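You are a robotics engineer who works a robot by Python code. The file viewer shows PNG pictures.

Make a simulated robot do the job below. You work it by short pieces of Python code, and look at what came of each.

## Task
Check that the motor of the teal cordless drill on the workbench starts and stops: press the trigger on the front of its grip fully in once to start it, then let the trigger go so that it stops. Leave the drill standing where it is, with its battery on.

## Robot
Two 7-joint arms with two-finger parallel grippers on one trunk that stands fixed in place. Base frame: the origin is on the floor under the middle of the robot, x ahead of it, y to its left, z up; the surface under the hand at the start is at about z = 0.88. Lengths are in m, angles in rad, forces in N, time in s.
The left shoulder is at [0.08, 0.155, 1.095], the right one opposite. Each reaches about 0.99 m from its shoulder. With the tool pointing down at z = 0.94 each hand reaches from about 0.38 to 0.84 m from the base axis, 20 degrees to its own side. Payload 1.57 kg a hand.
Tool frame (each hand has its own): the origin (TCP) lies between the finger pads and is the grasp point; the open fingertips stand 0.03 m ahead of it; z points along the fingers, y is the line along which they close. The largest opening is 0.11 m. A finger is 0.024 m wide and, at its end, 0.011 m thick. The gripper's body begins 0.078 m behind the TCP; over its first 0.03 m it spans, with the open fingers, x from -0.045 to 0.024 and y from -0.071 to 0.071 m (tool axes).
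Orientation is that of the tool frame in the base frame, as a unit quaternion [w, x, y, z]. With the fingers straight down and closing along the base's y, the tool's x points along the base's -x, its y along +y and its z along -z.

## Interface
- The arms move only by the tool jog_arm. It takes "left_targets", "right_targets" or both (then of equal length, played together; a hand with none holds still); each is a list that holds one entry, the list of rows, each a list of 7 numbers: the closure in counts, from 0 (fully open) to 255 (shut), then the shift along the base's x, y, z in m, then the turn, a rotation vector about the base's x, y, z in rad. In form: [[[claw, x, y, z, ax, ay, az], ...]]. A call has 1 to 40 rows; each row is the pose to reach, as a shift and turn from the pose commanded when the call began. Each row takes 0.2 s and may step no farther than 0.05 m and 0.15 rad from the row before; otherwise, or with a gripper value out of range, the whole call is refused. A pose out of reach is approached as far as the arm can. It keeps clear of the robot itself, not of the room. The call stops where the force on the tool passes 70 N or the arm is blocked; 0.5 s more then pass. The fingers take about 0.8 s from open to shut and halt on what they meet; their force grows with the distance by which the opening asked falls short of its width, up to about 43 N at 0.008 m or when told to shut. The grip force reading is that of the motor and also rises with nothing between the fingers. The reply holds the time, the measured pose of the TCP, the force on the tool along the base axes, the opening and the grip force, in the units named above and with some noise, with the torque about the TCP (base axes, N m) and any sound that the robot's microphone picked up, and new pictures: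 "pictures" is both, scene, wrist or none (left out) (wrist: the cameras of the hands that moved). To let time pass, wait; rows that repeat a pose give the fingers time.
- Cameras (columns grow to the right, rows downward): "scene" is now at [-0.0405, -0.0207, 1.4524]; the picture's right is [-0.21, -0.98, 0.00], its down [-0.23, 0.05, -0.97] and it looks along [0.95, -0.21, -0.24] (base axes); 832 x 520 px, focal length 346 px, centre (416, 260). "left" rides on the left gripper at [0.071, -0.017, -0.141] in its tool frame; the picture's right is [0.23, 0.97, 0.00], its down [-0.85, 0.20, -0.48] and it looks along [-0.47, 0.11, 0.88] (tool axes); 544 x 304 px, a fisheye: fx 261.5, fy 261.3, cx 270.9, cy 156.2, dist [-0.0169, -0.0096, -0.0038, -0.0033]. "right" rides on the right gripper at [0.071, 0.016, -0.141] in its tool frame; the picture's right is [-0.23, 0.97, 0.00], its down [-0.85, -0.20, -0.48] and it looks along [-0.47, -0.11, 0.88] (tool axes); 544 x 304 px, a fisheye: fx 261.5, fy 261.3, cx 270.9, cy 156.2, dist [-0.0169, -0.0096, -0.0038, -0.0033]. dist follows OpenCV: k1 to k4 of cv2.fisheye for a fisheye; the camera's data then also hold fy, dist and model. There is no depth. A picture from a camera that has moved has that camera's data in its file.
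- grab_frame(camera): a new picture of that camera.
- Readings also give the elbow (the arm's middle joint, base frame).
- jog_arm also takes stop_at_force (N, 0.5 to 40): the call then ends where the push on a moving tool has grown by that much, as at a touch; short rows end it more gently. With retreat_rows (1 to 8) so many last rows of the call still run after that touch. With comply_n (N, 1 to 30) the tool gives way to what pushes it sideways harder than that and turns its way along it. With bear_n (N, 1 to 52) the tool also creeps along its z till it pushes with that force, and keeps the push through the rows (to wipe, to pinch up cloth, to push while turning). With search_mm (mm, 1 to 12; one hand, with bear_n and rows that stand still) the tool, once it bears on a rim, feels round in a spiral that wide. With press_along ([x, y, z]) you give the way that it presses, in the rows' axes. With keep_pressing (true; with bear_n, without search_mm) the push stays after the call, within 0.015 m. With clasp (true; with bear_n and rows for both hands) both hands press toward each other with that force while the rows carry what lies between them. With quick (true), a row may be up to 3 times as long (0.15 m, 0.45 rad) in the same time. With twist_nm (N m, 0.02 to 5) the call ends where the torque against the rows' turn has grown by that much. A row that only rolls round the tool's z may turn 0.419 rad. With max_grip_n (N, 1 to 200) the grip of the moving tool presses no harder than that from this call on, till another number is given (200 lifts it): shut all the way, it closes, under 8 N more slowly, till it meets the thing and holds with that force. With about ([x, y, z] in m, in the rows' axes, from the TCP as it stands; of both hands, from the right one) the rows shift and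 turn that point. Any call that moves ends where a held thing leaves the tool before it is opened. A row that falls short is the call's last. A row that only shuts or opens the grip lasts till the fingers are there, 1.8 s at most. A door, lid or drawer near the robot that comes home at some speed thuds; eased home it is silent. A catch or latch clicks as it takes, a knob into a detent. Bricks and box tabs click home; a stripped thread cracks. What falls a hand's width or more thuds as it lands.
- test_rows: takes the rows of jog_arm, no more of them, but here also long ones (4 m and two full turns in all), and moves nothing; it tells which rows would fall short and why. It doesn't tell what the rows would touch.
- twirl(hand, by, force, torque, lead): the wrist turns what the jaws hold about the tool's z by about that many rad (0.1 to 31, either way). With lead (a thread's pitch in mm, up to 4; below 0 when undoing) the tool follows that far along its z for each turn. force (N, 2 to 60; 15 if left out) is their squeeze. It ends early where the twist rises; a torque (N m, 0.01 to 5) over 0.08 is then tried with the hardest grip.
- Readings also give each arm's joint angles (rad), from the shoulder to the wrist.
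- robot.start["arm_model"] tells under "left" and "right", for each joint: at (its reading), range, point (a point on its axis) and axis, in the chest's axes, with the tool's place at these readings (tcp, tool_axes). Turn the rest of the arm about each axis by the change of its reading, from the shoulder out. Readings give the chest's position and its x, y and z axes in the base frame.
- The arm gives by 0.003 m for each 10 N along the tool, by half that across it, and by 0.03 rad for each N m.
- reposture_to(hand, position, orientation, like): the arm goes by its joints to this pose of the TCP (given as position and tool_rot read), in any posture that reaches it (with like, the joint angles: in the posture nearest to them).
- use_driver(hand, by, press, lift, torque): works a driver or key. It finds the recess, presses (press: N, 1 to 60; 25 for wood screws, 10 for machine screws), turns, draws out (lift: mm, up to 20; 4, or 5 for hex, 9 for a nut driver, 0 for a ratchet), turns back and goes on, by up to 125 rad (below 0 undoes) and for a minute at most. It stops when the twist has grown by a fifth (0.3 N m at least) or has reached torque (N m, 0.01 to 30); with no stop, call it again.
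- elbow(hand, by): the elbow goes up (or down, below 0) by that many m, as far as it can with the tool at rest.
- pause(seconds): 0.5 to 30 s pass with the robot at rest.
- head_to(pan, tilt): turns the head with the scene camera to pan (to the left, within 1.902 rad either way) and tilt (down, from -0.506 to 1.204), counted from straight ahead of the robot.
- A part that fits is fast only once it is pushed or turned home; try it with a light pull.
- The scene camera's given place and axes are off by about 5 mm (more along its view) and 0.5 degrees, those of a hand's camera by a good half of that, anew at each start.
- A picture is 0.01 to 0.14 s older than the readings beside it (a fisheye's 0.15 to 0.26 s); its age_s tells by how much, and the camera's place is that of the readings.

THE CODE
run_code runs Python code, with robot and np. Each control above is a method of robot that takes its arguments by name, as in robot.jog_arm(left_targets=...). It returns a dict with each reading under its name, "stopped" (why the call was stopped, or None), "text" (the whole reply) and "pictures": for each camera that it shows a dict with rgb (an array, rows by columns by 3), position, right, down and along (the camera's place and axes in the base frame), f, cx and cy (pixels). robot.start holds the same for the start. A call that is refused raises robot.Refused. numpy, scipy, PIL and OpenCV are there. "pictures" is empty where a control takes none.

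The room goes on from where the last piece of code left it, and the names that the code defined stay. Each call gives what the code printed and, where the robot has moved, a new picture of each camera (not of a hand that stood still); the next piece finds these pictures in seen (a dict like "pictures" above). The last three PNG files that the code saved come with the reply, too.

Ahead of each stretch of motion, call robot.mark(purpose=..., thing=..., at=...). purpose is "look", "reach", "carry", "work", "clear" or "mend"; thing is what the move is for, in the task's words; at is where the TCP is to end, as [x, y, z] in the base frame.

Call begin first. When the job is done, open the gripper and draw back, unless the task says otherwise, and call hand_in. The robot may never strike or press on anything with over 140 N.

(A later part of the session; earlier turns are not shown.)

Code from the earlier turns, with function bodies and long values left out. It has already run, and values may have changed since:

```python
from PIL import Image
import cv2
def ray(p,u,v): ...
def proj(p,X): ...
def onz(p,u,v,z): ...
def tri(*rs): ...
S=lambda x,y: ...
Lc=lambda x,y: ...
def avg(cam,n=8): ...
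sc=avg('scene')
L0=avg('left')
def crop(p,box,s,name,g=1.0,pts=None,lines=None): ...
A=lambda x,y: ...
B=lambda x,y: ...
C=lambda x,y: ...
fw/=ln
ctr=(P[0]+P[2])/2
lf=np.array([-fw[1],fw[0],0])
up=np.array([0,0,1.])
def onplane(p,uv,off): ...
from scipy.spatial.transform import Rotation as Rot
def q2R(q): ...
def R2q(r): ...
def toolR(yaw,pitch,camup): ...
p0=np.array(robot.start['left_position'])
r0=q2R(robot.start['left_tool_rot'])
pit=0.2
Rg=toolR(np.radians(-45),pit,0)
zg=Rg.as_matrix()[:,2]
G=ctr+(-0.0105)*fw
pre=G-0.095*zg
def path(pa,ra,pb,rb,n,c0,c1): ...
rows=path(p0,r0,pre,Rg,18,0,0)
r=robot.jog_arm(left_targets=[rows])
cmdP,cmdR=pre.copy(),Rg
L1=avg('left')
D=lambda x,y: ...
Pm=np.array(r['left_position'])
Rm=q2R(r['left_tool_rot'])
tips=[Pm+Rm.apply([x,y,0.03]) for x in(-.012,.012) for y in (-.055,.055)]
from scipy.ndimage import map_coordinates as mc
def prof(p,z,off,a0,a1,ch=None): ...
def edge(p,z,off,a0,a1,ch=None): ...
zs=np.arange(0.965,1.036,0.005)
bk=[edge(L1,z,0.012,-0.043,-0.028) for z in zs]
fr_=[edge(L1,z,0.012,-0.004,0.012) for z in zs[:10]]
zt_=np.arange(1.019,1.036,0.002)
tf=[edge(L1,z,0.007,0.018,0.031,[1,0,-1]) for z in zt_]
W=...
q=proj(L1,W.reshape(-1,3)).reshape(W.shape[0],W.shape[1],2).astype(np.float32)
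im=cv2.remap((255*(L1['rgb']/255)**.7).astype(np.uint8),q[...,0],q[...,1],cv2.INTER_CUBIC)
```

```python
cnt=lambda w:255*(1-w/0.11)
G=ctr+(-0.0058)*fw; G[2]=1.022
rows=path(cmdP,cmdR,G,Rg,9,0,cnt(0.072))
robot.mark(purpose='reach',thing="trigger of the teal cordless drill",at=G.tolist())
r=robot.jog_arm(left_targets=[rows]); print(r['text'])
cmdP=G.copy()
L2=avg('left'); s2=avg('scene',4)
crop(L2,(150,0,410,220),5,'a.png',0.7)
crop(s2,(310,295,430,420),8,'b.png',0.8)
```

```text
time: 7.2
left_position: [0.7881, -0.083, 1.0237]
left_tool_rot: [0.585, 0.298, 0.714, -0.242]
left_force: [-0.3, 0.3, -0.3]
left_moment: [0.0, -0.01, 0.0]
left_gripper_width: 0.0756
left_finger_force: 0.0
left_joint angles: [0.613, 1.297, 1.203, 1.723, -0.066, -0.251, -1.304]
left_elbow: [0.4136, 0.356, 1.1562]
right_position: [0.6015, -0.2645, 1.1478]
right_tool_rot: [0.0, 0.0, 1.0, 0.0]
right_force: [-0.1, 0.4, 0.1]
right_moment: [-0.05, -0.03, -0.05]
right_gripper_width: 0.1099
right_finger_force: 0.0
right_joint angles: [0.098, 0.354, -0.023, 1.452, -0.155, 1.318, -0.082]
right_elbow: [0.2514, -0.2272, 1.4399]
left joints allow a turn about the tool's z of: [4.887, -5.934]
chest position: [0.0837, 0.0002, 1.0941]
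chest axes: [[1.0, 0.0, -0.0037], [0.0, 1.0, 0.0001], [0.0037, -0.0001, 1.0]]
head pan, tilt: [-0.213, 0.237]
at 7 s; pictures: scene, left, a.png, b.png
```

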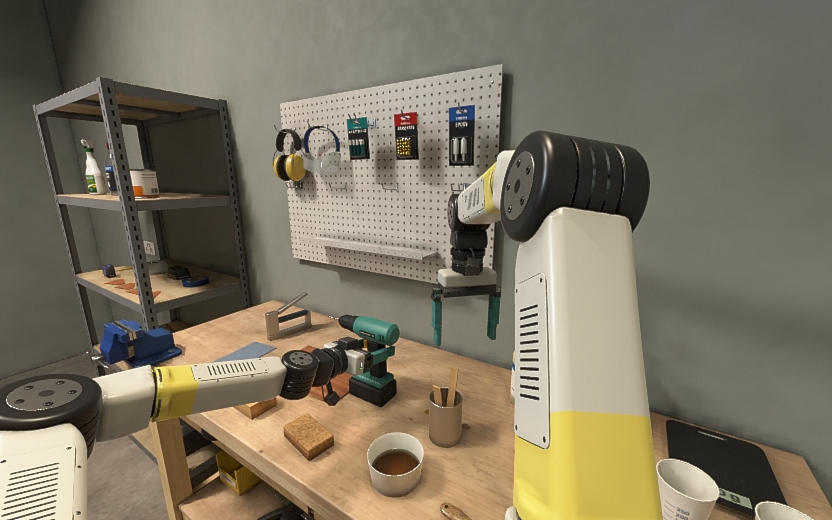

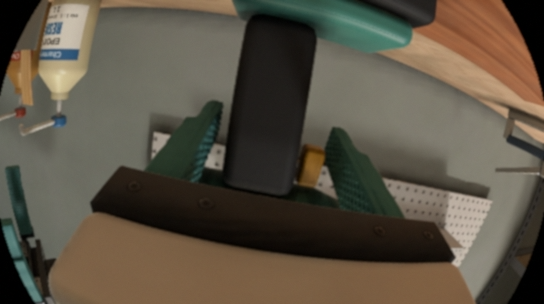

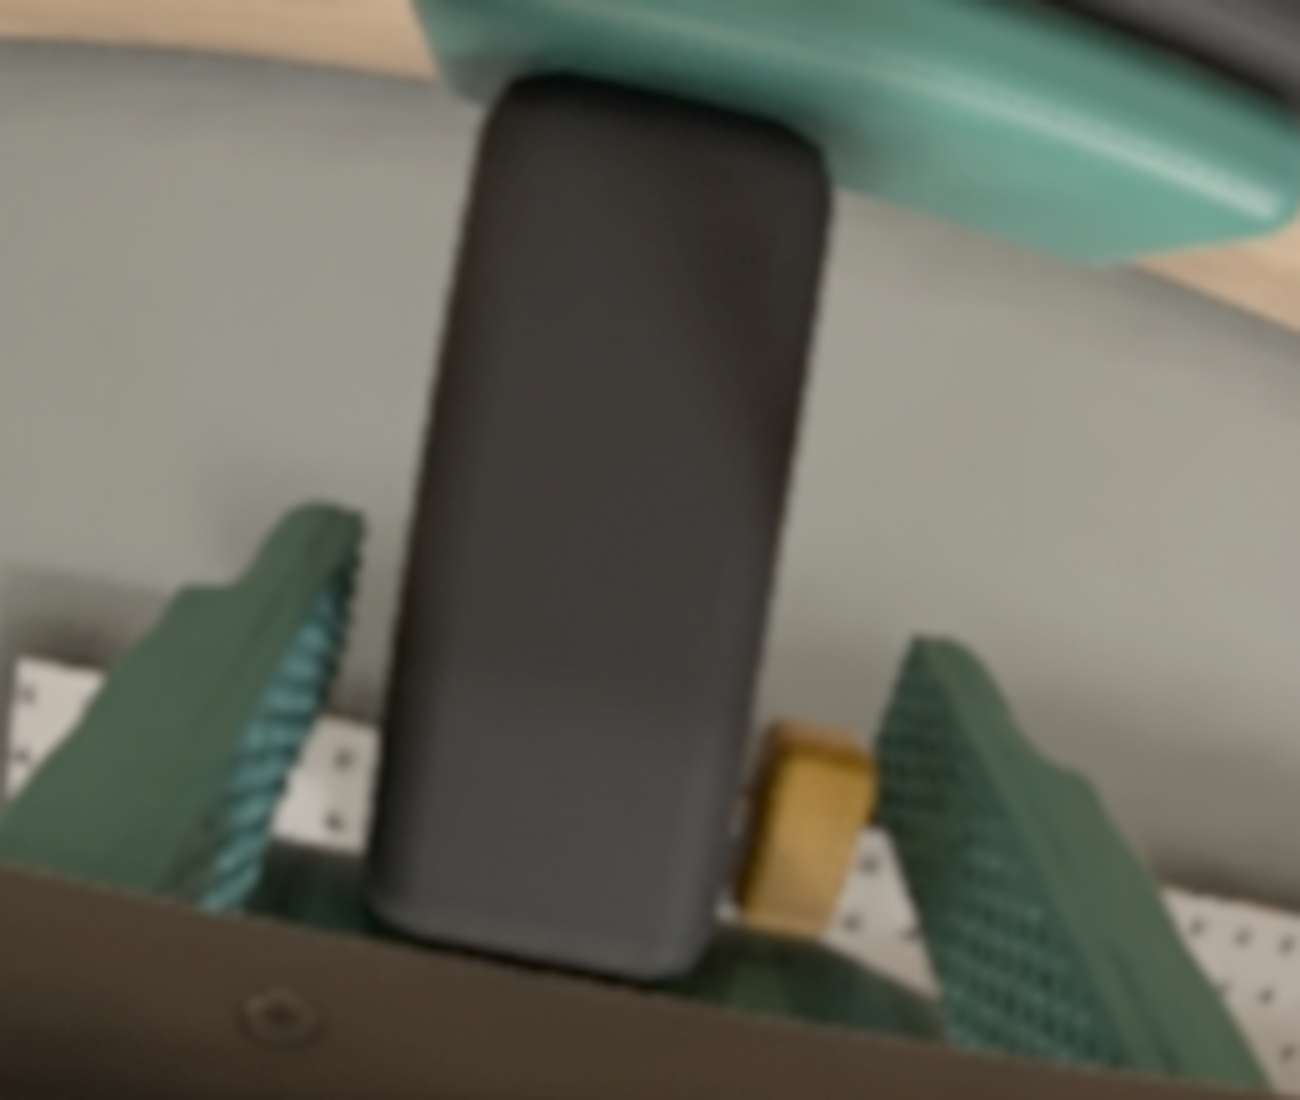

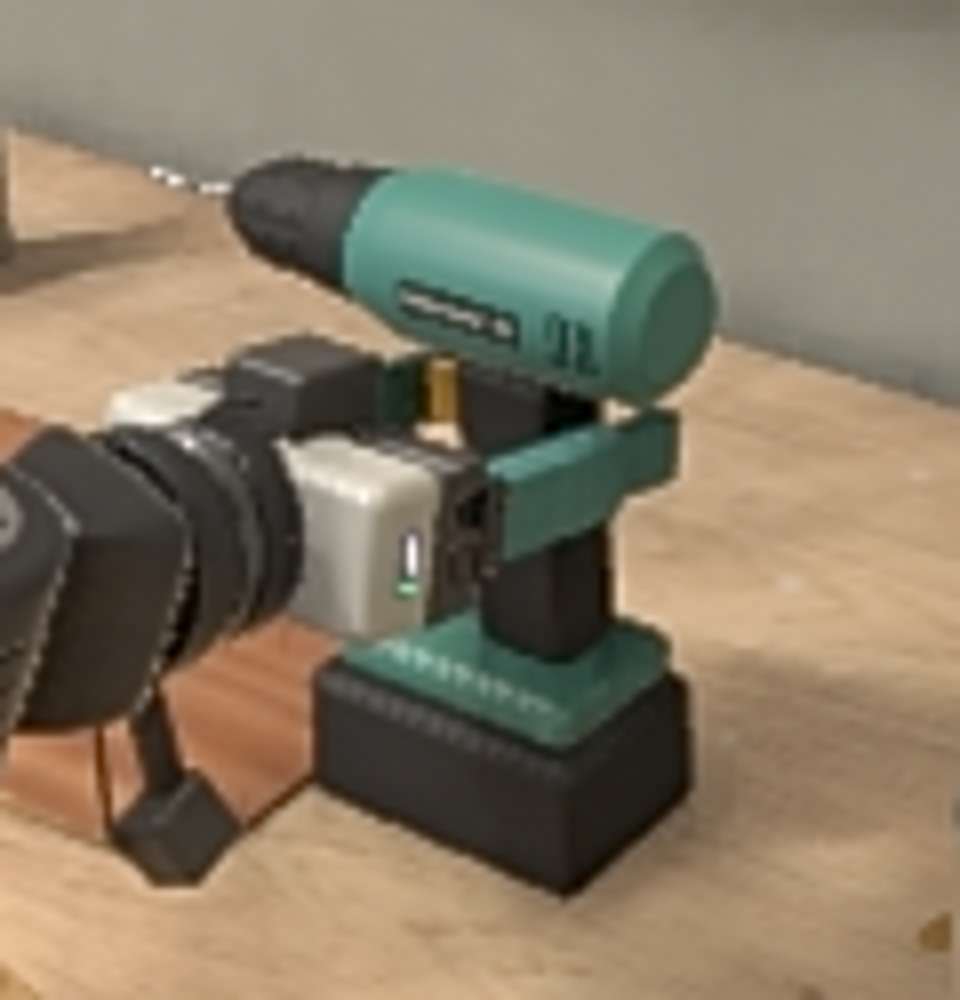

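```python
E=lambda x,y:(150+x/5-.5,y/5-.5)
Pm=np.array(r['left_position']);Rm=q2R(r['left_tool_rot'])
T=lambda X:Rm.inv().apply(X-Pm)
print(L2['position'],T(L2['position']))
for q in [(365,517),(916,638)]:
    o,d=ray(L2,*E(*q)); o=T(o); d=Rm.inv().apply(d); print('tip',o+d*(0.03-o[2])/d[2])
for n,a,b in [('trig bot front',(877,768),(763,438)),('trig top front',(828,935),(745,535)),('trig top back',(740,920),(692,525))]:
    X,e=tri(ray(L2,*E(*a)),ray(L1,*D(*b))); print(n,X,e,T(X),(X-ctr)@fw,(X-ctr)@lf)
bk=[edge(L2,z,0.012,-0.041,-0.030) for z in zs[:11]];print(np.array(bk),np.polyfit(zs[:11]-1.022,bk,1))
for n,q,off in [('trig bot front',(877,768),0.007),('trig top front',(828,935),0.007),('back',(388,690),0.011),('back top',(370,860),0.011),('front',(745,740),0.011)]:
    a,X=onplane(L2,E(*q),off); print(n,a,T(X))
print('tcp',(Pm-ctr)@fw,(Pm-ctr)@lf)
```

```text
[0.6704 0.0124 0.9828] [ 0.0699 -0.0163 -0.1396]
tip [ 0.0126 -0.0372  0.03  ]
tip [0.013  0.0418 0.03  ]
trig bot front [ 0.7965 -0.0526  1.0151] [np.float64(0.00031839570797901956), np.float64(0.0003183957079791165)] [ 0.0116  0.0274 -0.0136] 0.021111490403844867 0.0179191623023692
trig top front [ 0.8056 -0.0569  1.0392] [np.float64(5.3859833985178857e-05), np.float64(5.3859833985179555e-05)] [-0.0138  0.0309 -0.0091] 0.024495320063633252 0.008494761817505938
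trig top back [ 0.7963 -0.0649  1.0392] [np.float64(0.0007939595536869685), np.float64(0.0007939595536869594)] [-0.0137  0.0186 -0.01  ] 0.0122264708320729 0.009413037383503695
[-0.0358 -0.0356 -0.0354 -0.0353 -0.035  -0.0348 -0.0346 -0.0341 -0.0334
 -0.0378 -0.0375] [-0.0157 -0.0359]
trig bot front [0.0249 0.007  1.0175] [ 0.0071  0.0312 -0.0034]
trig top front [0.025  0.007  1.0397] [-0.0147  0.0314 -0.0078]
back [-0.0331  0.011   1.0194] [ 0.0058 -0.0268 -0.0075]
back top [-0.0317  0.011   1.0399] [-0.0143 -0.0253 -0.0116]
front [0.0075 0.011  1.0167] [ 0.0087  0.0138 -0.0071]
tcp -0.00635886071117332 0.002372373121767544
at 7 s; pictures: none, as the robot has not moved
```

```python
def camR(p): return Rot.from_matrix(np.c_[p['right'],p['down'],p['along']])
st=robot.start; c0=st['pictures']['left']
mR=r0.inv()*camR(c0); mP=r0.inv().apply(c0['position']-p0); print(mP)
def toolpose(p):
    R=camR(p)*mR.inv(); return p['position']-R.apply(mP),R
for nm,p,F,tp in [('L1',L1,D,[(318,397),(938,533)]),('L2',L2,E,[(365,517),(916,638)])]:
    Pm,Rm=toolpose(p); print(nm,Pm,(Rm*Rg.inv()).as_rotvec())
    T=lambda X:Rm.inv().apply(X-Pm)
    for q in tp:
        o,d=ray(p,*F(*q)); o=T(o); d=Rm.inv().apply(d); print('tip',o+d*(0.03-o[2])/d[2])
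for n,q,off in [('trig bot front',(877,768),0.008),('trig top front',(828,935),0.008),('back',(388,690),0.011),('back top',(370,860),0.011),('front',(745,740),0.011)]:
    a,X=onplane(L2,E(*q),off); print(n,a,T(X))
print('tcp',(Pm-ctr)@fw,(Pm-ctr)@lf)
```

```text
[ 0.0706 -0.0157 -0.1408]
L1 [ 0.719  -0.0244  1.039 ] [ 0.0026 -0.0003  0.0034]
tip [ 0.0128 -0.0534  0.03  ]
tip [0.0127 0.0605 0.03  ]
L2 [ 0.7886 -0.0845  1.0241] [-0.0012  0.0006 -0.0044]
tip [ 0.013  -0.0365  0.03  ]
tip [0.013  0.0431 0.03  ]
trig bot front [0.0246 0.008  1.0173] [ 0.008   0.0317 -0.0057]
trig top front [0.0247 0.008  1.0393] [-0.0136  0.0317 -0.01  ]
back [-0.0331  0.011   1.0194] [ 0.0066 -0.0261 -0.0088]
back top [-0.0317  0.011   1.0399] [-0.0135 -0.0247 -0.0128]
front [0.0075 0.011  1.0167] [ 0.0093  0.0146 -0.0084]
tcp -0.007087008040611676 0.0009804755515205887
at 7 s; pictures: none, as the robot has not moved
```

```python
seq=[(0.062,0),(0.055,0),(0.051,-0.0003),(0.0473,-0.0012),(0.0436,-0.0028),(0.040,-0.0042),(0.036,-0.0047),(0.030,-0.0047),(0.030,-0.0047),(0.030,-0.0047)]
rows=[[cnt(w),*(s*fw),0,0,0] for w,s in seq]
robot.mark(purpose='work',thing="press the trigger of the teal cordless drill fully in",at=(cmdP-0.0047*fw).tolist())
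r=robot.jog_arm(left_targets=[rows],max_grip_n=30,pictures='both'); print(r['text'])
cmdP=cmdP-0.0047*fw
crop(r['pictures']['left'],(150,0,410,220),5,'a.png',0.7)
crop(r['pictures']['scene'],(310,295,430,420),8,'b.png',0.8)
```

```text
time: 10.0
left_position: [0.7875, -0.0846, 1.0232]
left_tool_rot: [0.584, 0.296, 0.717, -0.242]
left_force: [1.2, 3.0, 2.0]
left_mean force: [2.34, 2.68, 2.46]
left_moment: [0.0, 0.02, -0.11]
left_gripper_width: 0.0519
left_finger_force: 25.8
left_joint angles: [0.607, 1.29, 1.197, 1.726, -0.059, -0.26, -1.299]
left_elbow: [0.4119, 0.3563, 1.1584]
right_position: [0.6015, -0.2642, 1.1479]
right_tool_rot: [0.0, 0.0, 1.0, 0.0]
right_force: [0.0, -1.1, -0.2]
right_mean force: [-0.06, -0.14, -0.34]
right_moment: [-0.01, -0.01, -0.02]
right_gripper_width: 0.1099
right_finger_force: 0.1
right_joint angles: [0.098, 0.354, -0.023, 1.452, -0.155, 1.318, -0.082]
right_elbow: [0.2514, -0.2272, 1.4399]
left joints allow a turn about the tool's z of: [4.887, -5.934]
chest position: [0.0837, 0.0005, 1.0941]
chest axes: [[1.0, 0.0001, -0.0037], [-0.0001, 1.0, -0.0002], [0.0037, 0.0002, 1.0]]
head pan, tilt: [-0.213, 0.237]
heard: click
at 11 s; pictures: scene, left, a.png, b.png
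```

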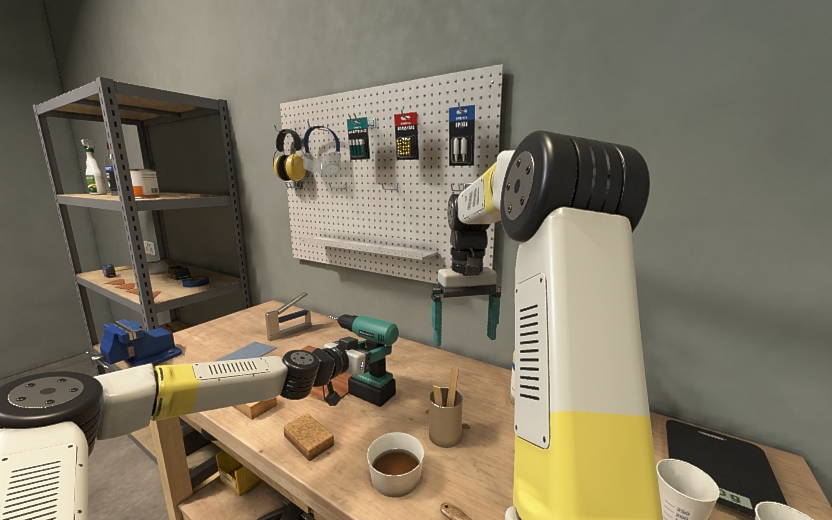

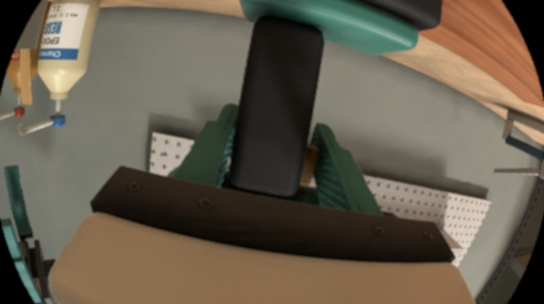

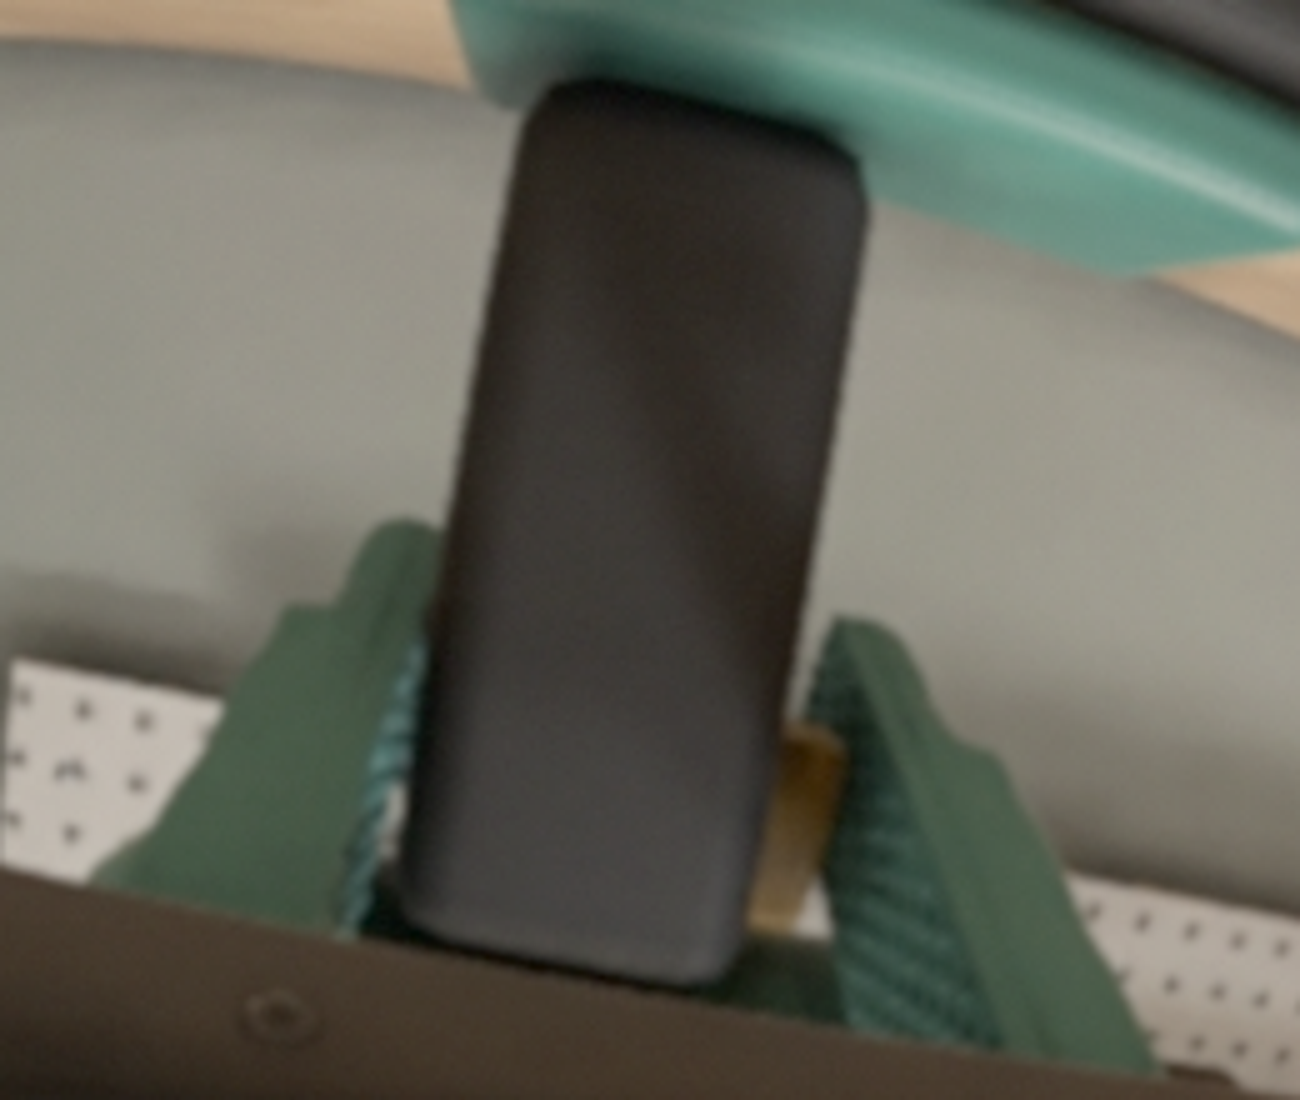

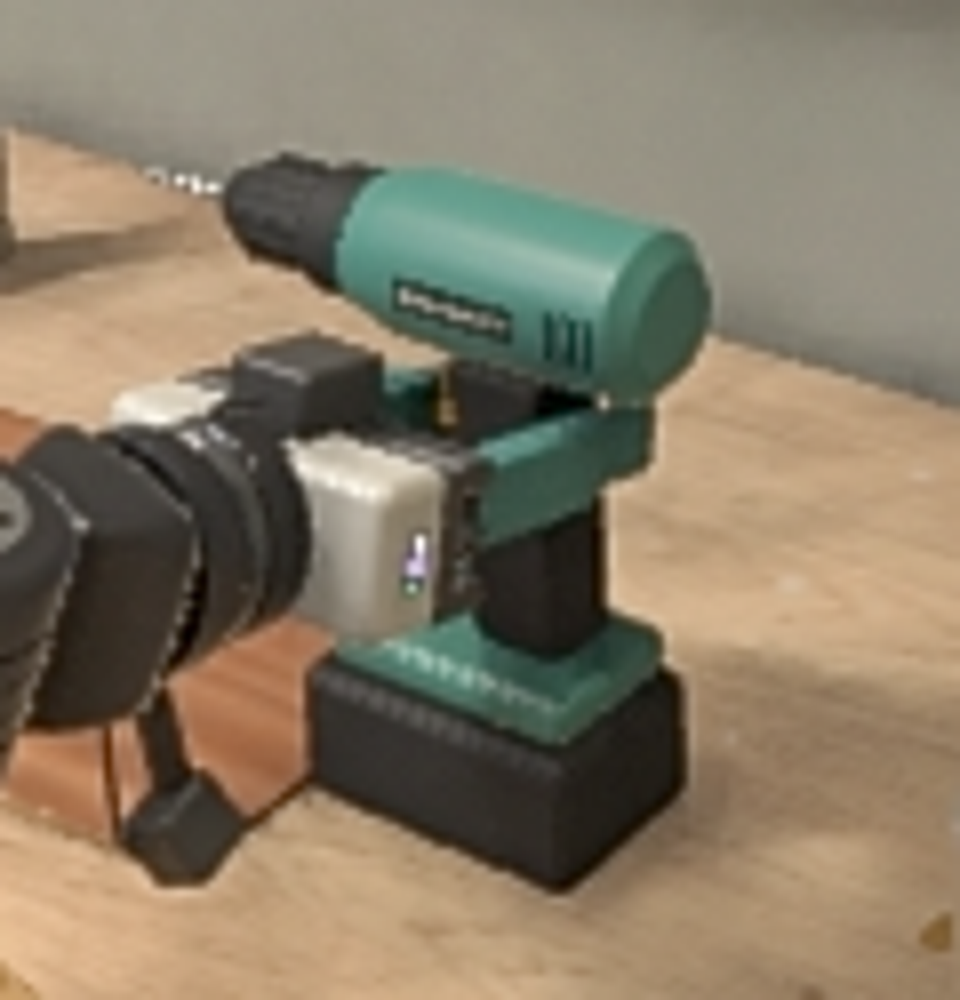

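```python
fs=[robot.grab_frame(camera='scene') for i in range(6)]
print(fs[-1]['text'])
tiles=[np.array(Image.fromarray(f['pictures']['scene']['rgb']).crop((322,305,366,337)).resize((440,320),Image.BICUBIC)) for f in fs]
Image.fromarray(np.vstack([np.hstack(tiles[:3]),np.hstack(tiles[3:])])).save('b.png')
L3=avg('left',3)
def rect(p,off=0.009):
    W=np.array([[ [*(ctr+t*fw+off*lf)[:2],z] for t in np.arange(-0.05,0.04,0.0001)] for z in np.arange(1.05,1.0,-0.0001)])
    q=proj(p,W.reshape(-1,3)).reshape(W.shape[0],W.shape[1],2).astype(np.float32)
    im=cv2.remap((255*(p['rgb']/255)**.6).astype(np.uint8),q[...,0],q[...,1],cv2.INTER_CUBIC)
    for k in range(0,900,100): cv2.line(im,(k,0),(k,30),(255,255,255),1)
    return im
Image.fromarray(np.vstack([rect(L2),rect(L3)])).save('a.png')
r=robot.pause(seconds=0.5); print(r['text'])
```

```text
taken
time: 19.4
left_position: [0.7872, -0.085, 1.0232]
left_tool_rot: [0.584, 0.295, 0.717, -0.242]
left_force: [1.5, 1.5, 2.2]
left_mean force: [1.08, 2.13, 2.38]
left_moment: [-0.06, 0.01, 0.12]
left_gripper_width: 0.0519
left_finger_force: 25.6
left_joint angles: [0.607, 1.29, 1.196, 1.728, -0.059, -0.265, -1.299]
left_elbow: [0.4119, 0.3563, 1.1584]
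right_position: [0.6015, -0.2644, 1.1478]
right_tool_rot: [0.0, 0.0, 1.0, 0.0]
right_force: [0.3, 0.4, -0.3]
right_mean force: [0.02, 0.11, -0.38]
right_moment: [0.04, 0.01, -0.02]
right_gripper_width: 0.1099
right_finger_force: 0.1
right_joint angles: [0.098, 0.354, -0.023, 1.452, -0.155, 1.318, -0.082]
right_elbow: [0.2514, -0.2272, 1.4399]
chest position: [0.0836, 0.0005, 1.0941]
chest axes: [[1.0, 0.0, -0.0037], [0.0, 1.0, -0.0001], [0.0037, 0.0001, 1.0]]
head pan, tilt: [-0.213, 0.237]
at 20 s; pictures: scene, b.png, a.png
```

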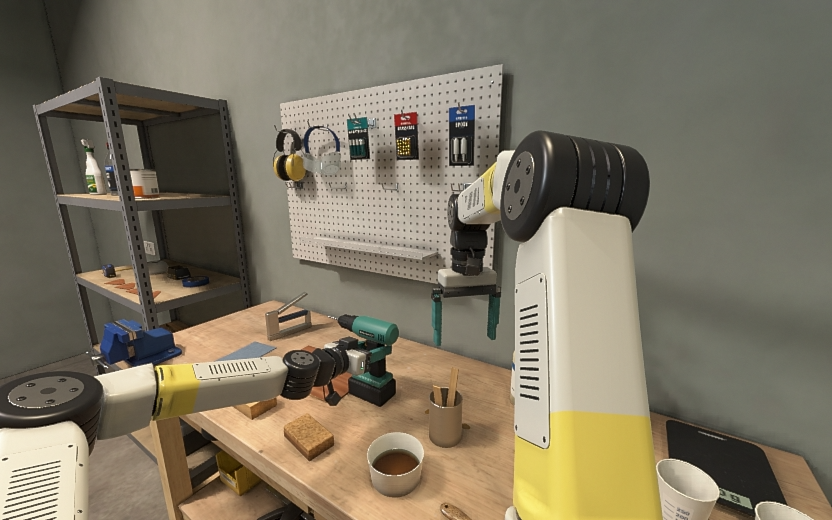

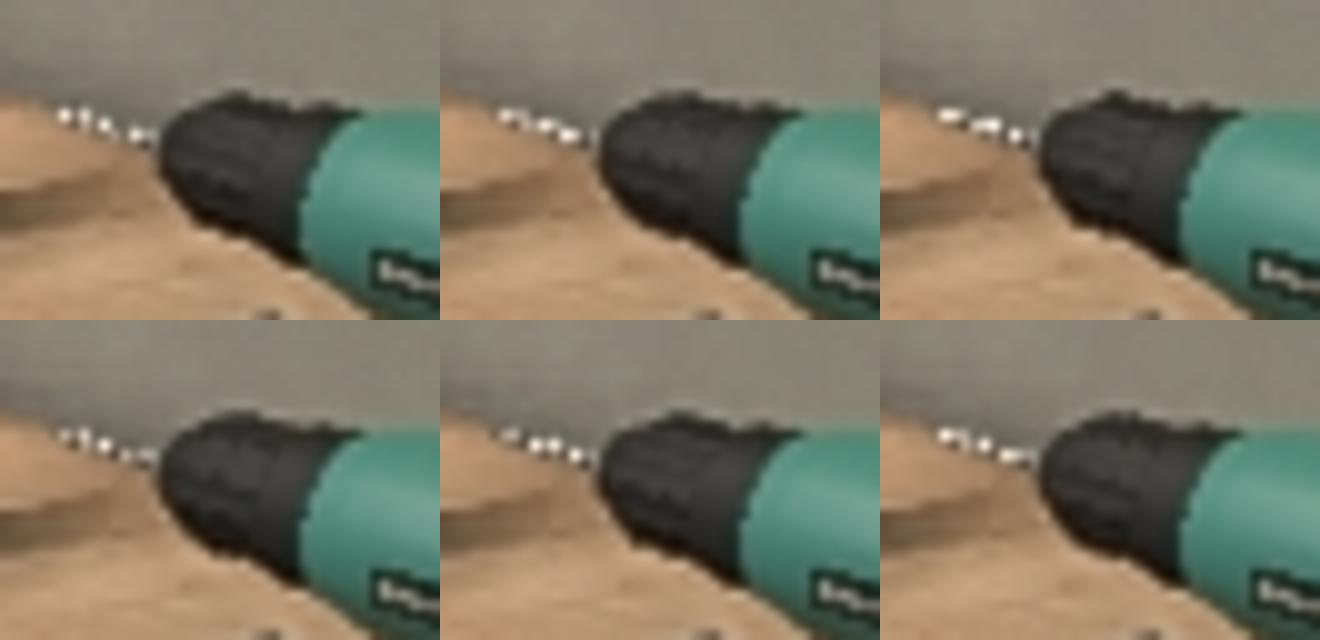

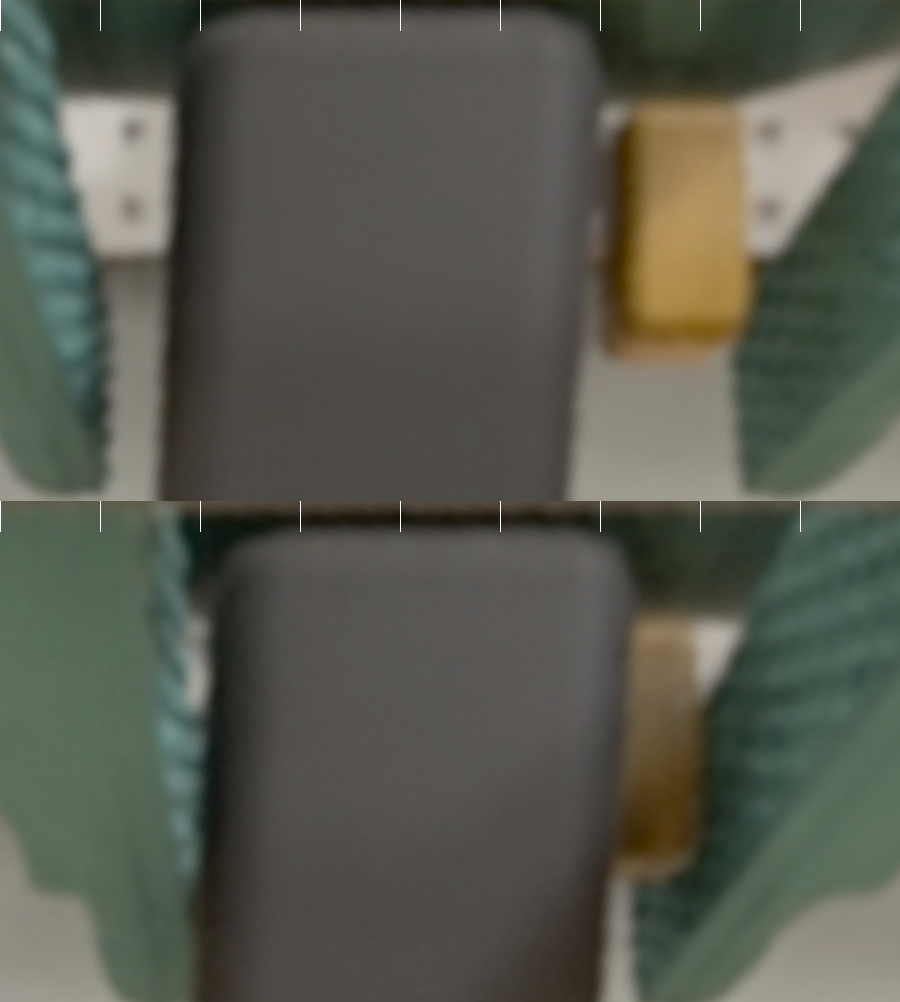

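```python
rows=[[cnt(w),*(s*fw),0,0,0] for w,s in [(0.058,0.0003),(0.068,0.002),(0.08,0.004),(0.092,0.004)]]
n=12
for i in range(1,n+1):
    t=i/n; s=t*t*(3-2*t); d=0.16*s
    u=max(0,(d-0.075)/0.085); lift=0.03*u*u
    rows.append([cnt(0.092)*(1-min(1,max(0,(i-5)/2))),*(0.004*fw-d*zg+lift*up),0,0,0])
end=cmdP+np.array(rows[-1][1:4])
print(end,robot.test_rows(left_targets=[rows])['text'])
robot.mark(purpose='clear',thing="let the trigger of the teal cordless drill go",at=end.tolist())
r=robot.jog_arm(left_targets=[rows]); print(r['text'])
cmdP=end
```

```text
[0.6788 0.0261 1.0838] every row is in reach
time: 26.6
left_position: [0.6784, 0.0291, 1.085]
left_tool_rot: [0.584, 0.296, 0.716, -0.243]
left_force: [0.4, -0.3, -0.1]
left_moment: [0.0, -0.01, 0.0]
left_gripper_width: 0.1097
left_finger_force: 0.0
left_joint angles: [1.033, 1.094, 1.367, 2.122, -0.072, -0.218, -1.215]
left_elbow: [0.2929, 0.4616, 1.2225]
right_position: [0.5999, -0.2626, 1.1485]
right_tool_rot: [0.0, 0.0, 1.0, 0.0]
right_force: [0.4, -0.7, 0.2]
right_moment: [0.01, 0.03, -0.01]
right_gripper_width: 0.1099
right_finger_force: 0.1
right_joint angles: [0.098, 0.356, -0.023, 1.45, -0.155, 1.319, -0.082]
right_elbow: [0.2503, -0.2294, 1.4422]
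left joints allow a turn about the tool's z of: [3.142, -5.934]
chest position: [0.0838, 0.0003, 1.0942]
chest axes: [[1.0, 0.0, -0.0032], [0.0, 1.0, -0.0004], [0.0032, 0.0004, 1.0]]
head pan, tilt: [-0.213, 0.237]
at 27 s; pictures: scene, left
```

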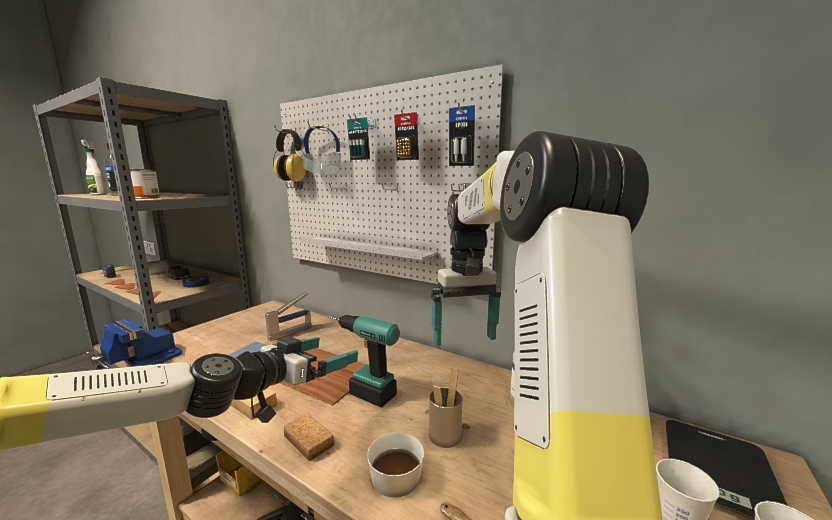

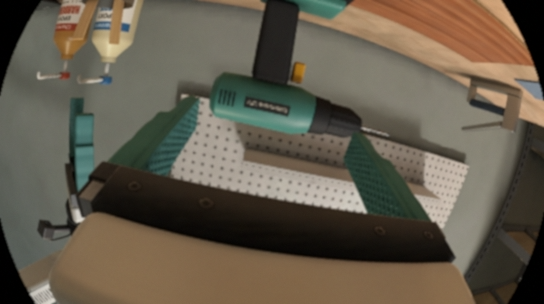

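```python
import time
fs2=[];ls=[]
for i in range(6):
    fs2.append(robot.grab_frame(camera='scene')); ls.append(robot.grab_frame(camera='left'))
tiles=[np.array(Image.fromarray(f['pictures']['scene']['rgb']).crop((322,305,366,337)).resize((440,320),Image.BICUBIC)) for f in fs2]
Image.fromarray(np.vstack([np.hstack(tiles[:3]),np.hstack(tiles[3:])])).save('b.png')
sd=lambda F:np.std([f['pictures']['scene']['rgb'][313:322,326:338].astype(float).mean(2) for f in F],0).max()
print('bit flicker pressed',sd(fs),'released',sd(fs2))
s4=avg('scene',4)
a=[np.array(Image.fromarray(p['rgb']).crop((320,300,420,415)).resize((600,690),Image.BICUBIC)) for p in (sc,s4)]
Image.fromarray(np.hstack(a)).save('a.png')
crop(ls[-1]['pictures']['left'],(200,0,400,150),5,'c.png',0.7)
```

```text
bit flicker pressed 58.56707139555342 released 0.9891385452647138
at 27 s; pictures: b.png, a.png, c.png
```

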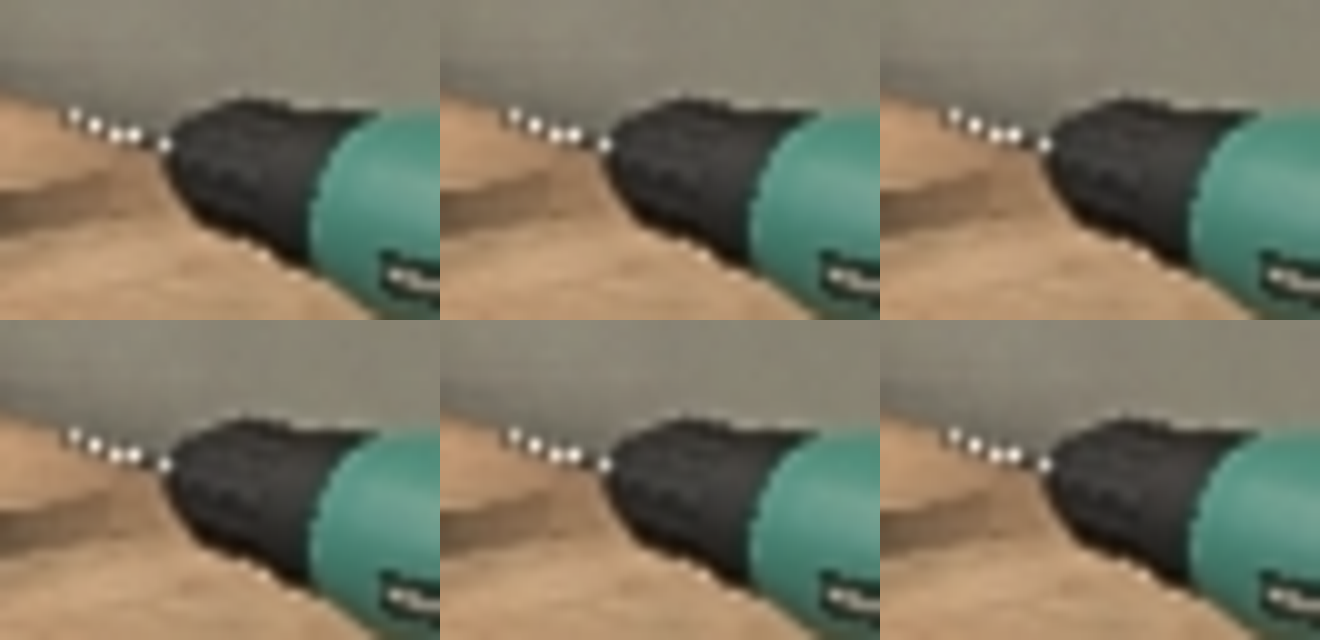

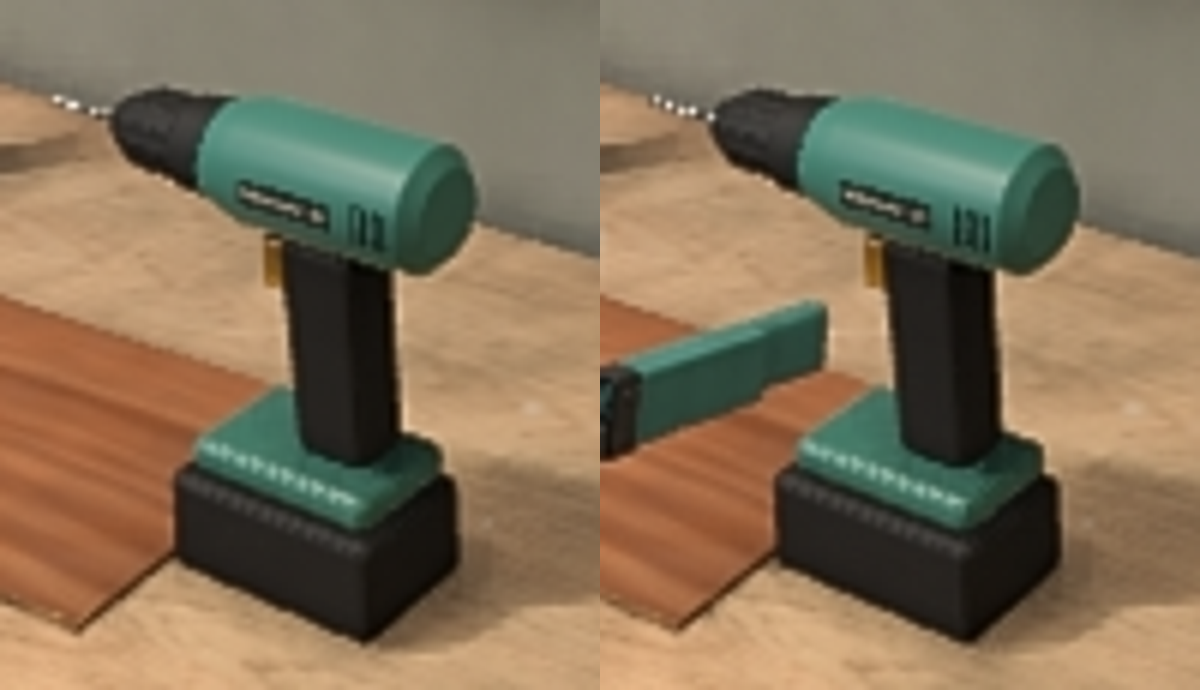

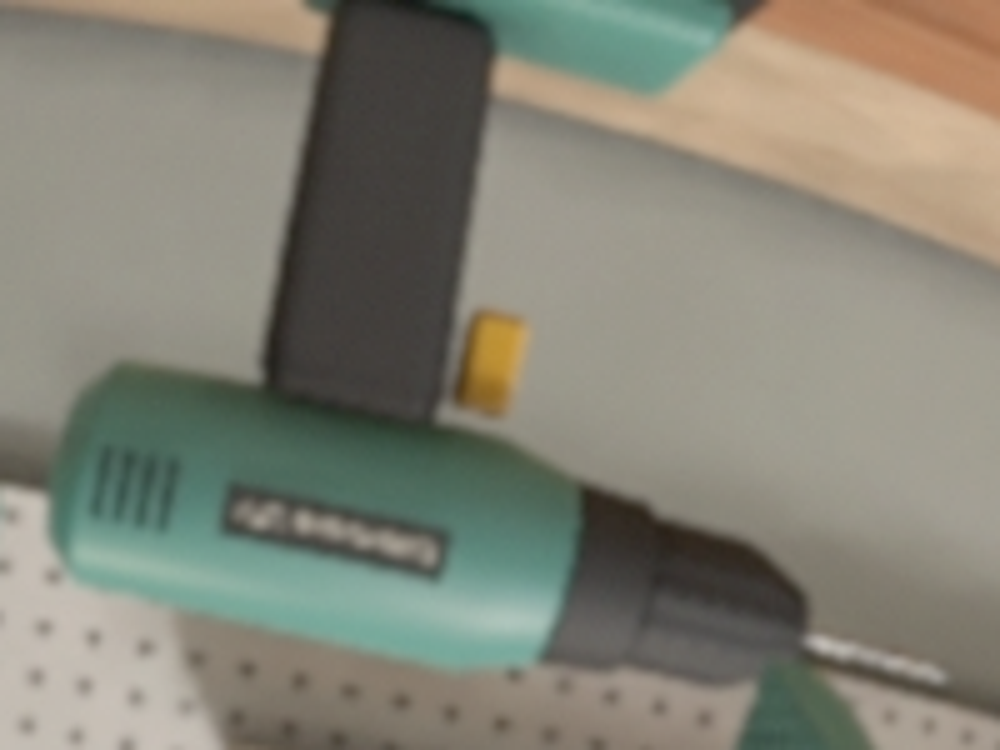

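Request:
hand_in()

```text
Handed in.
```

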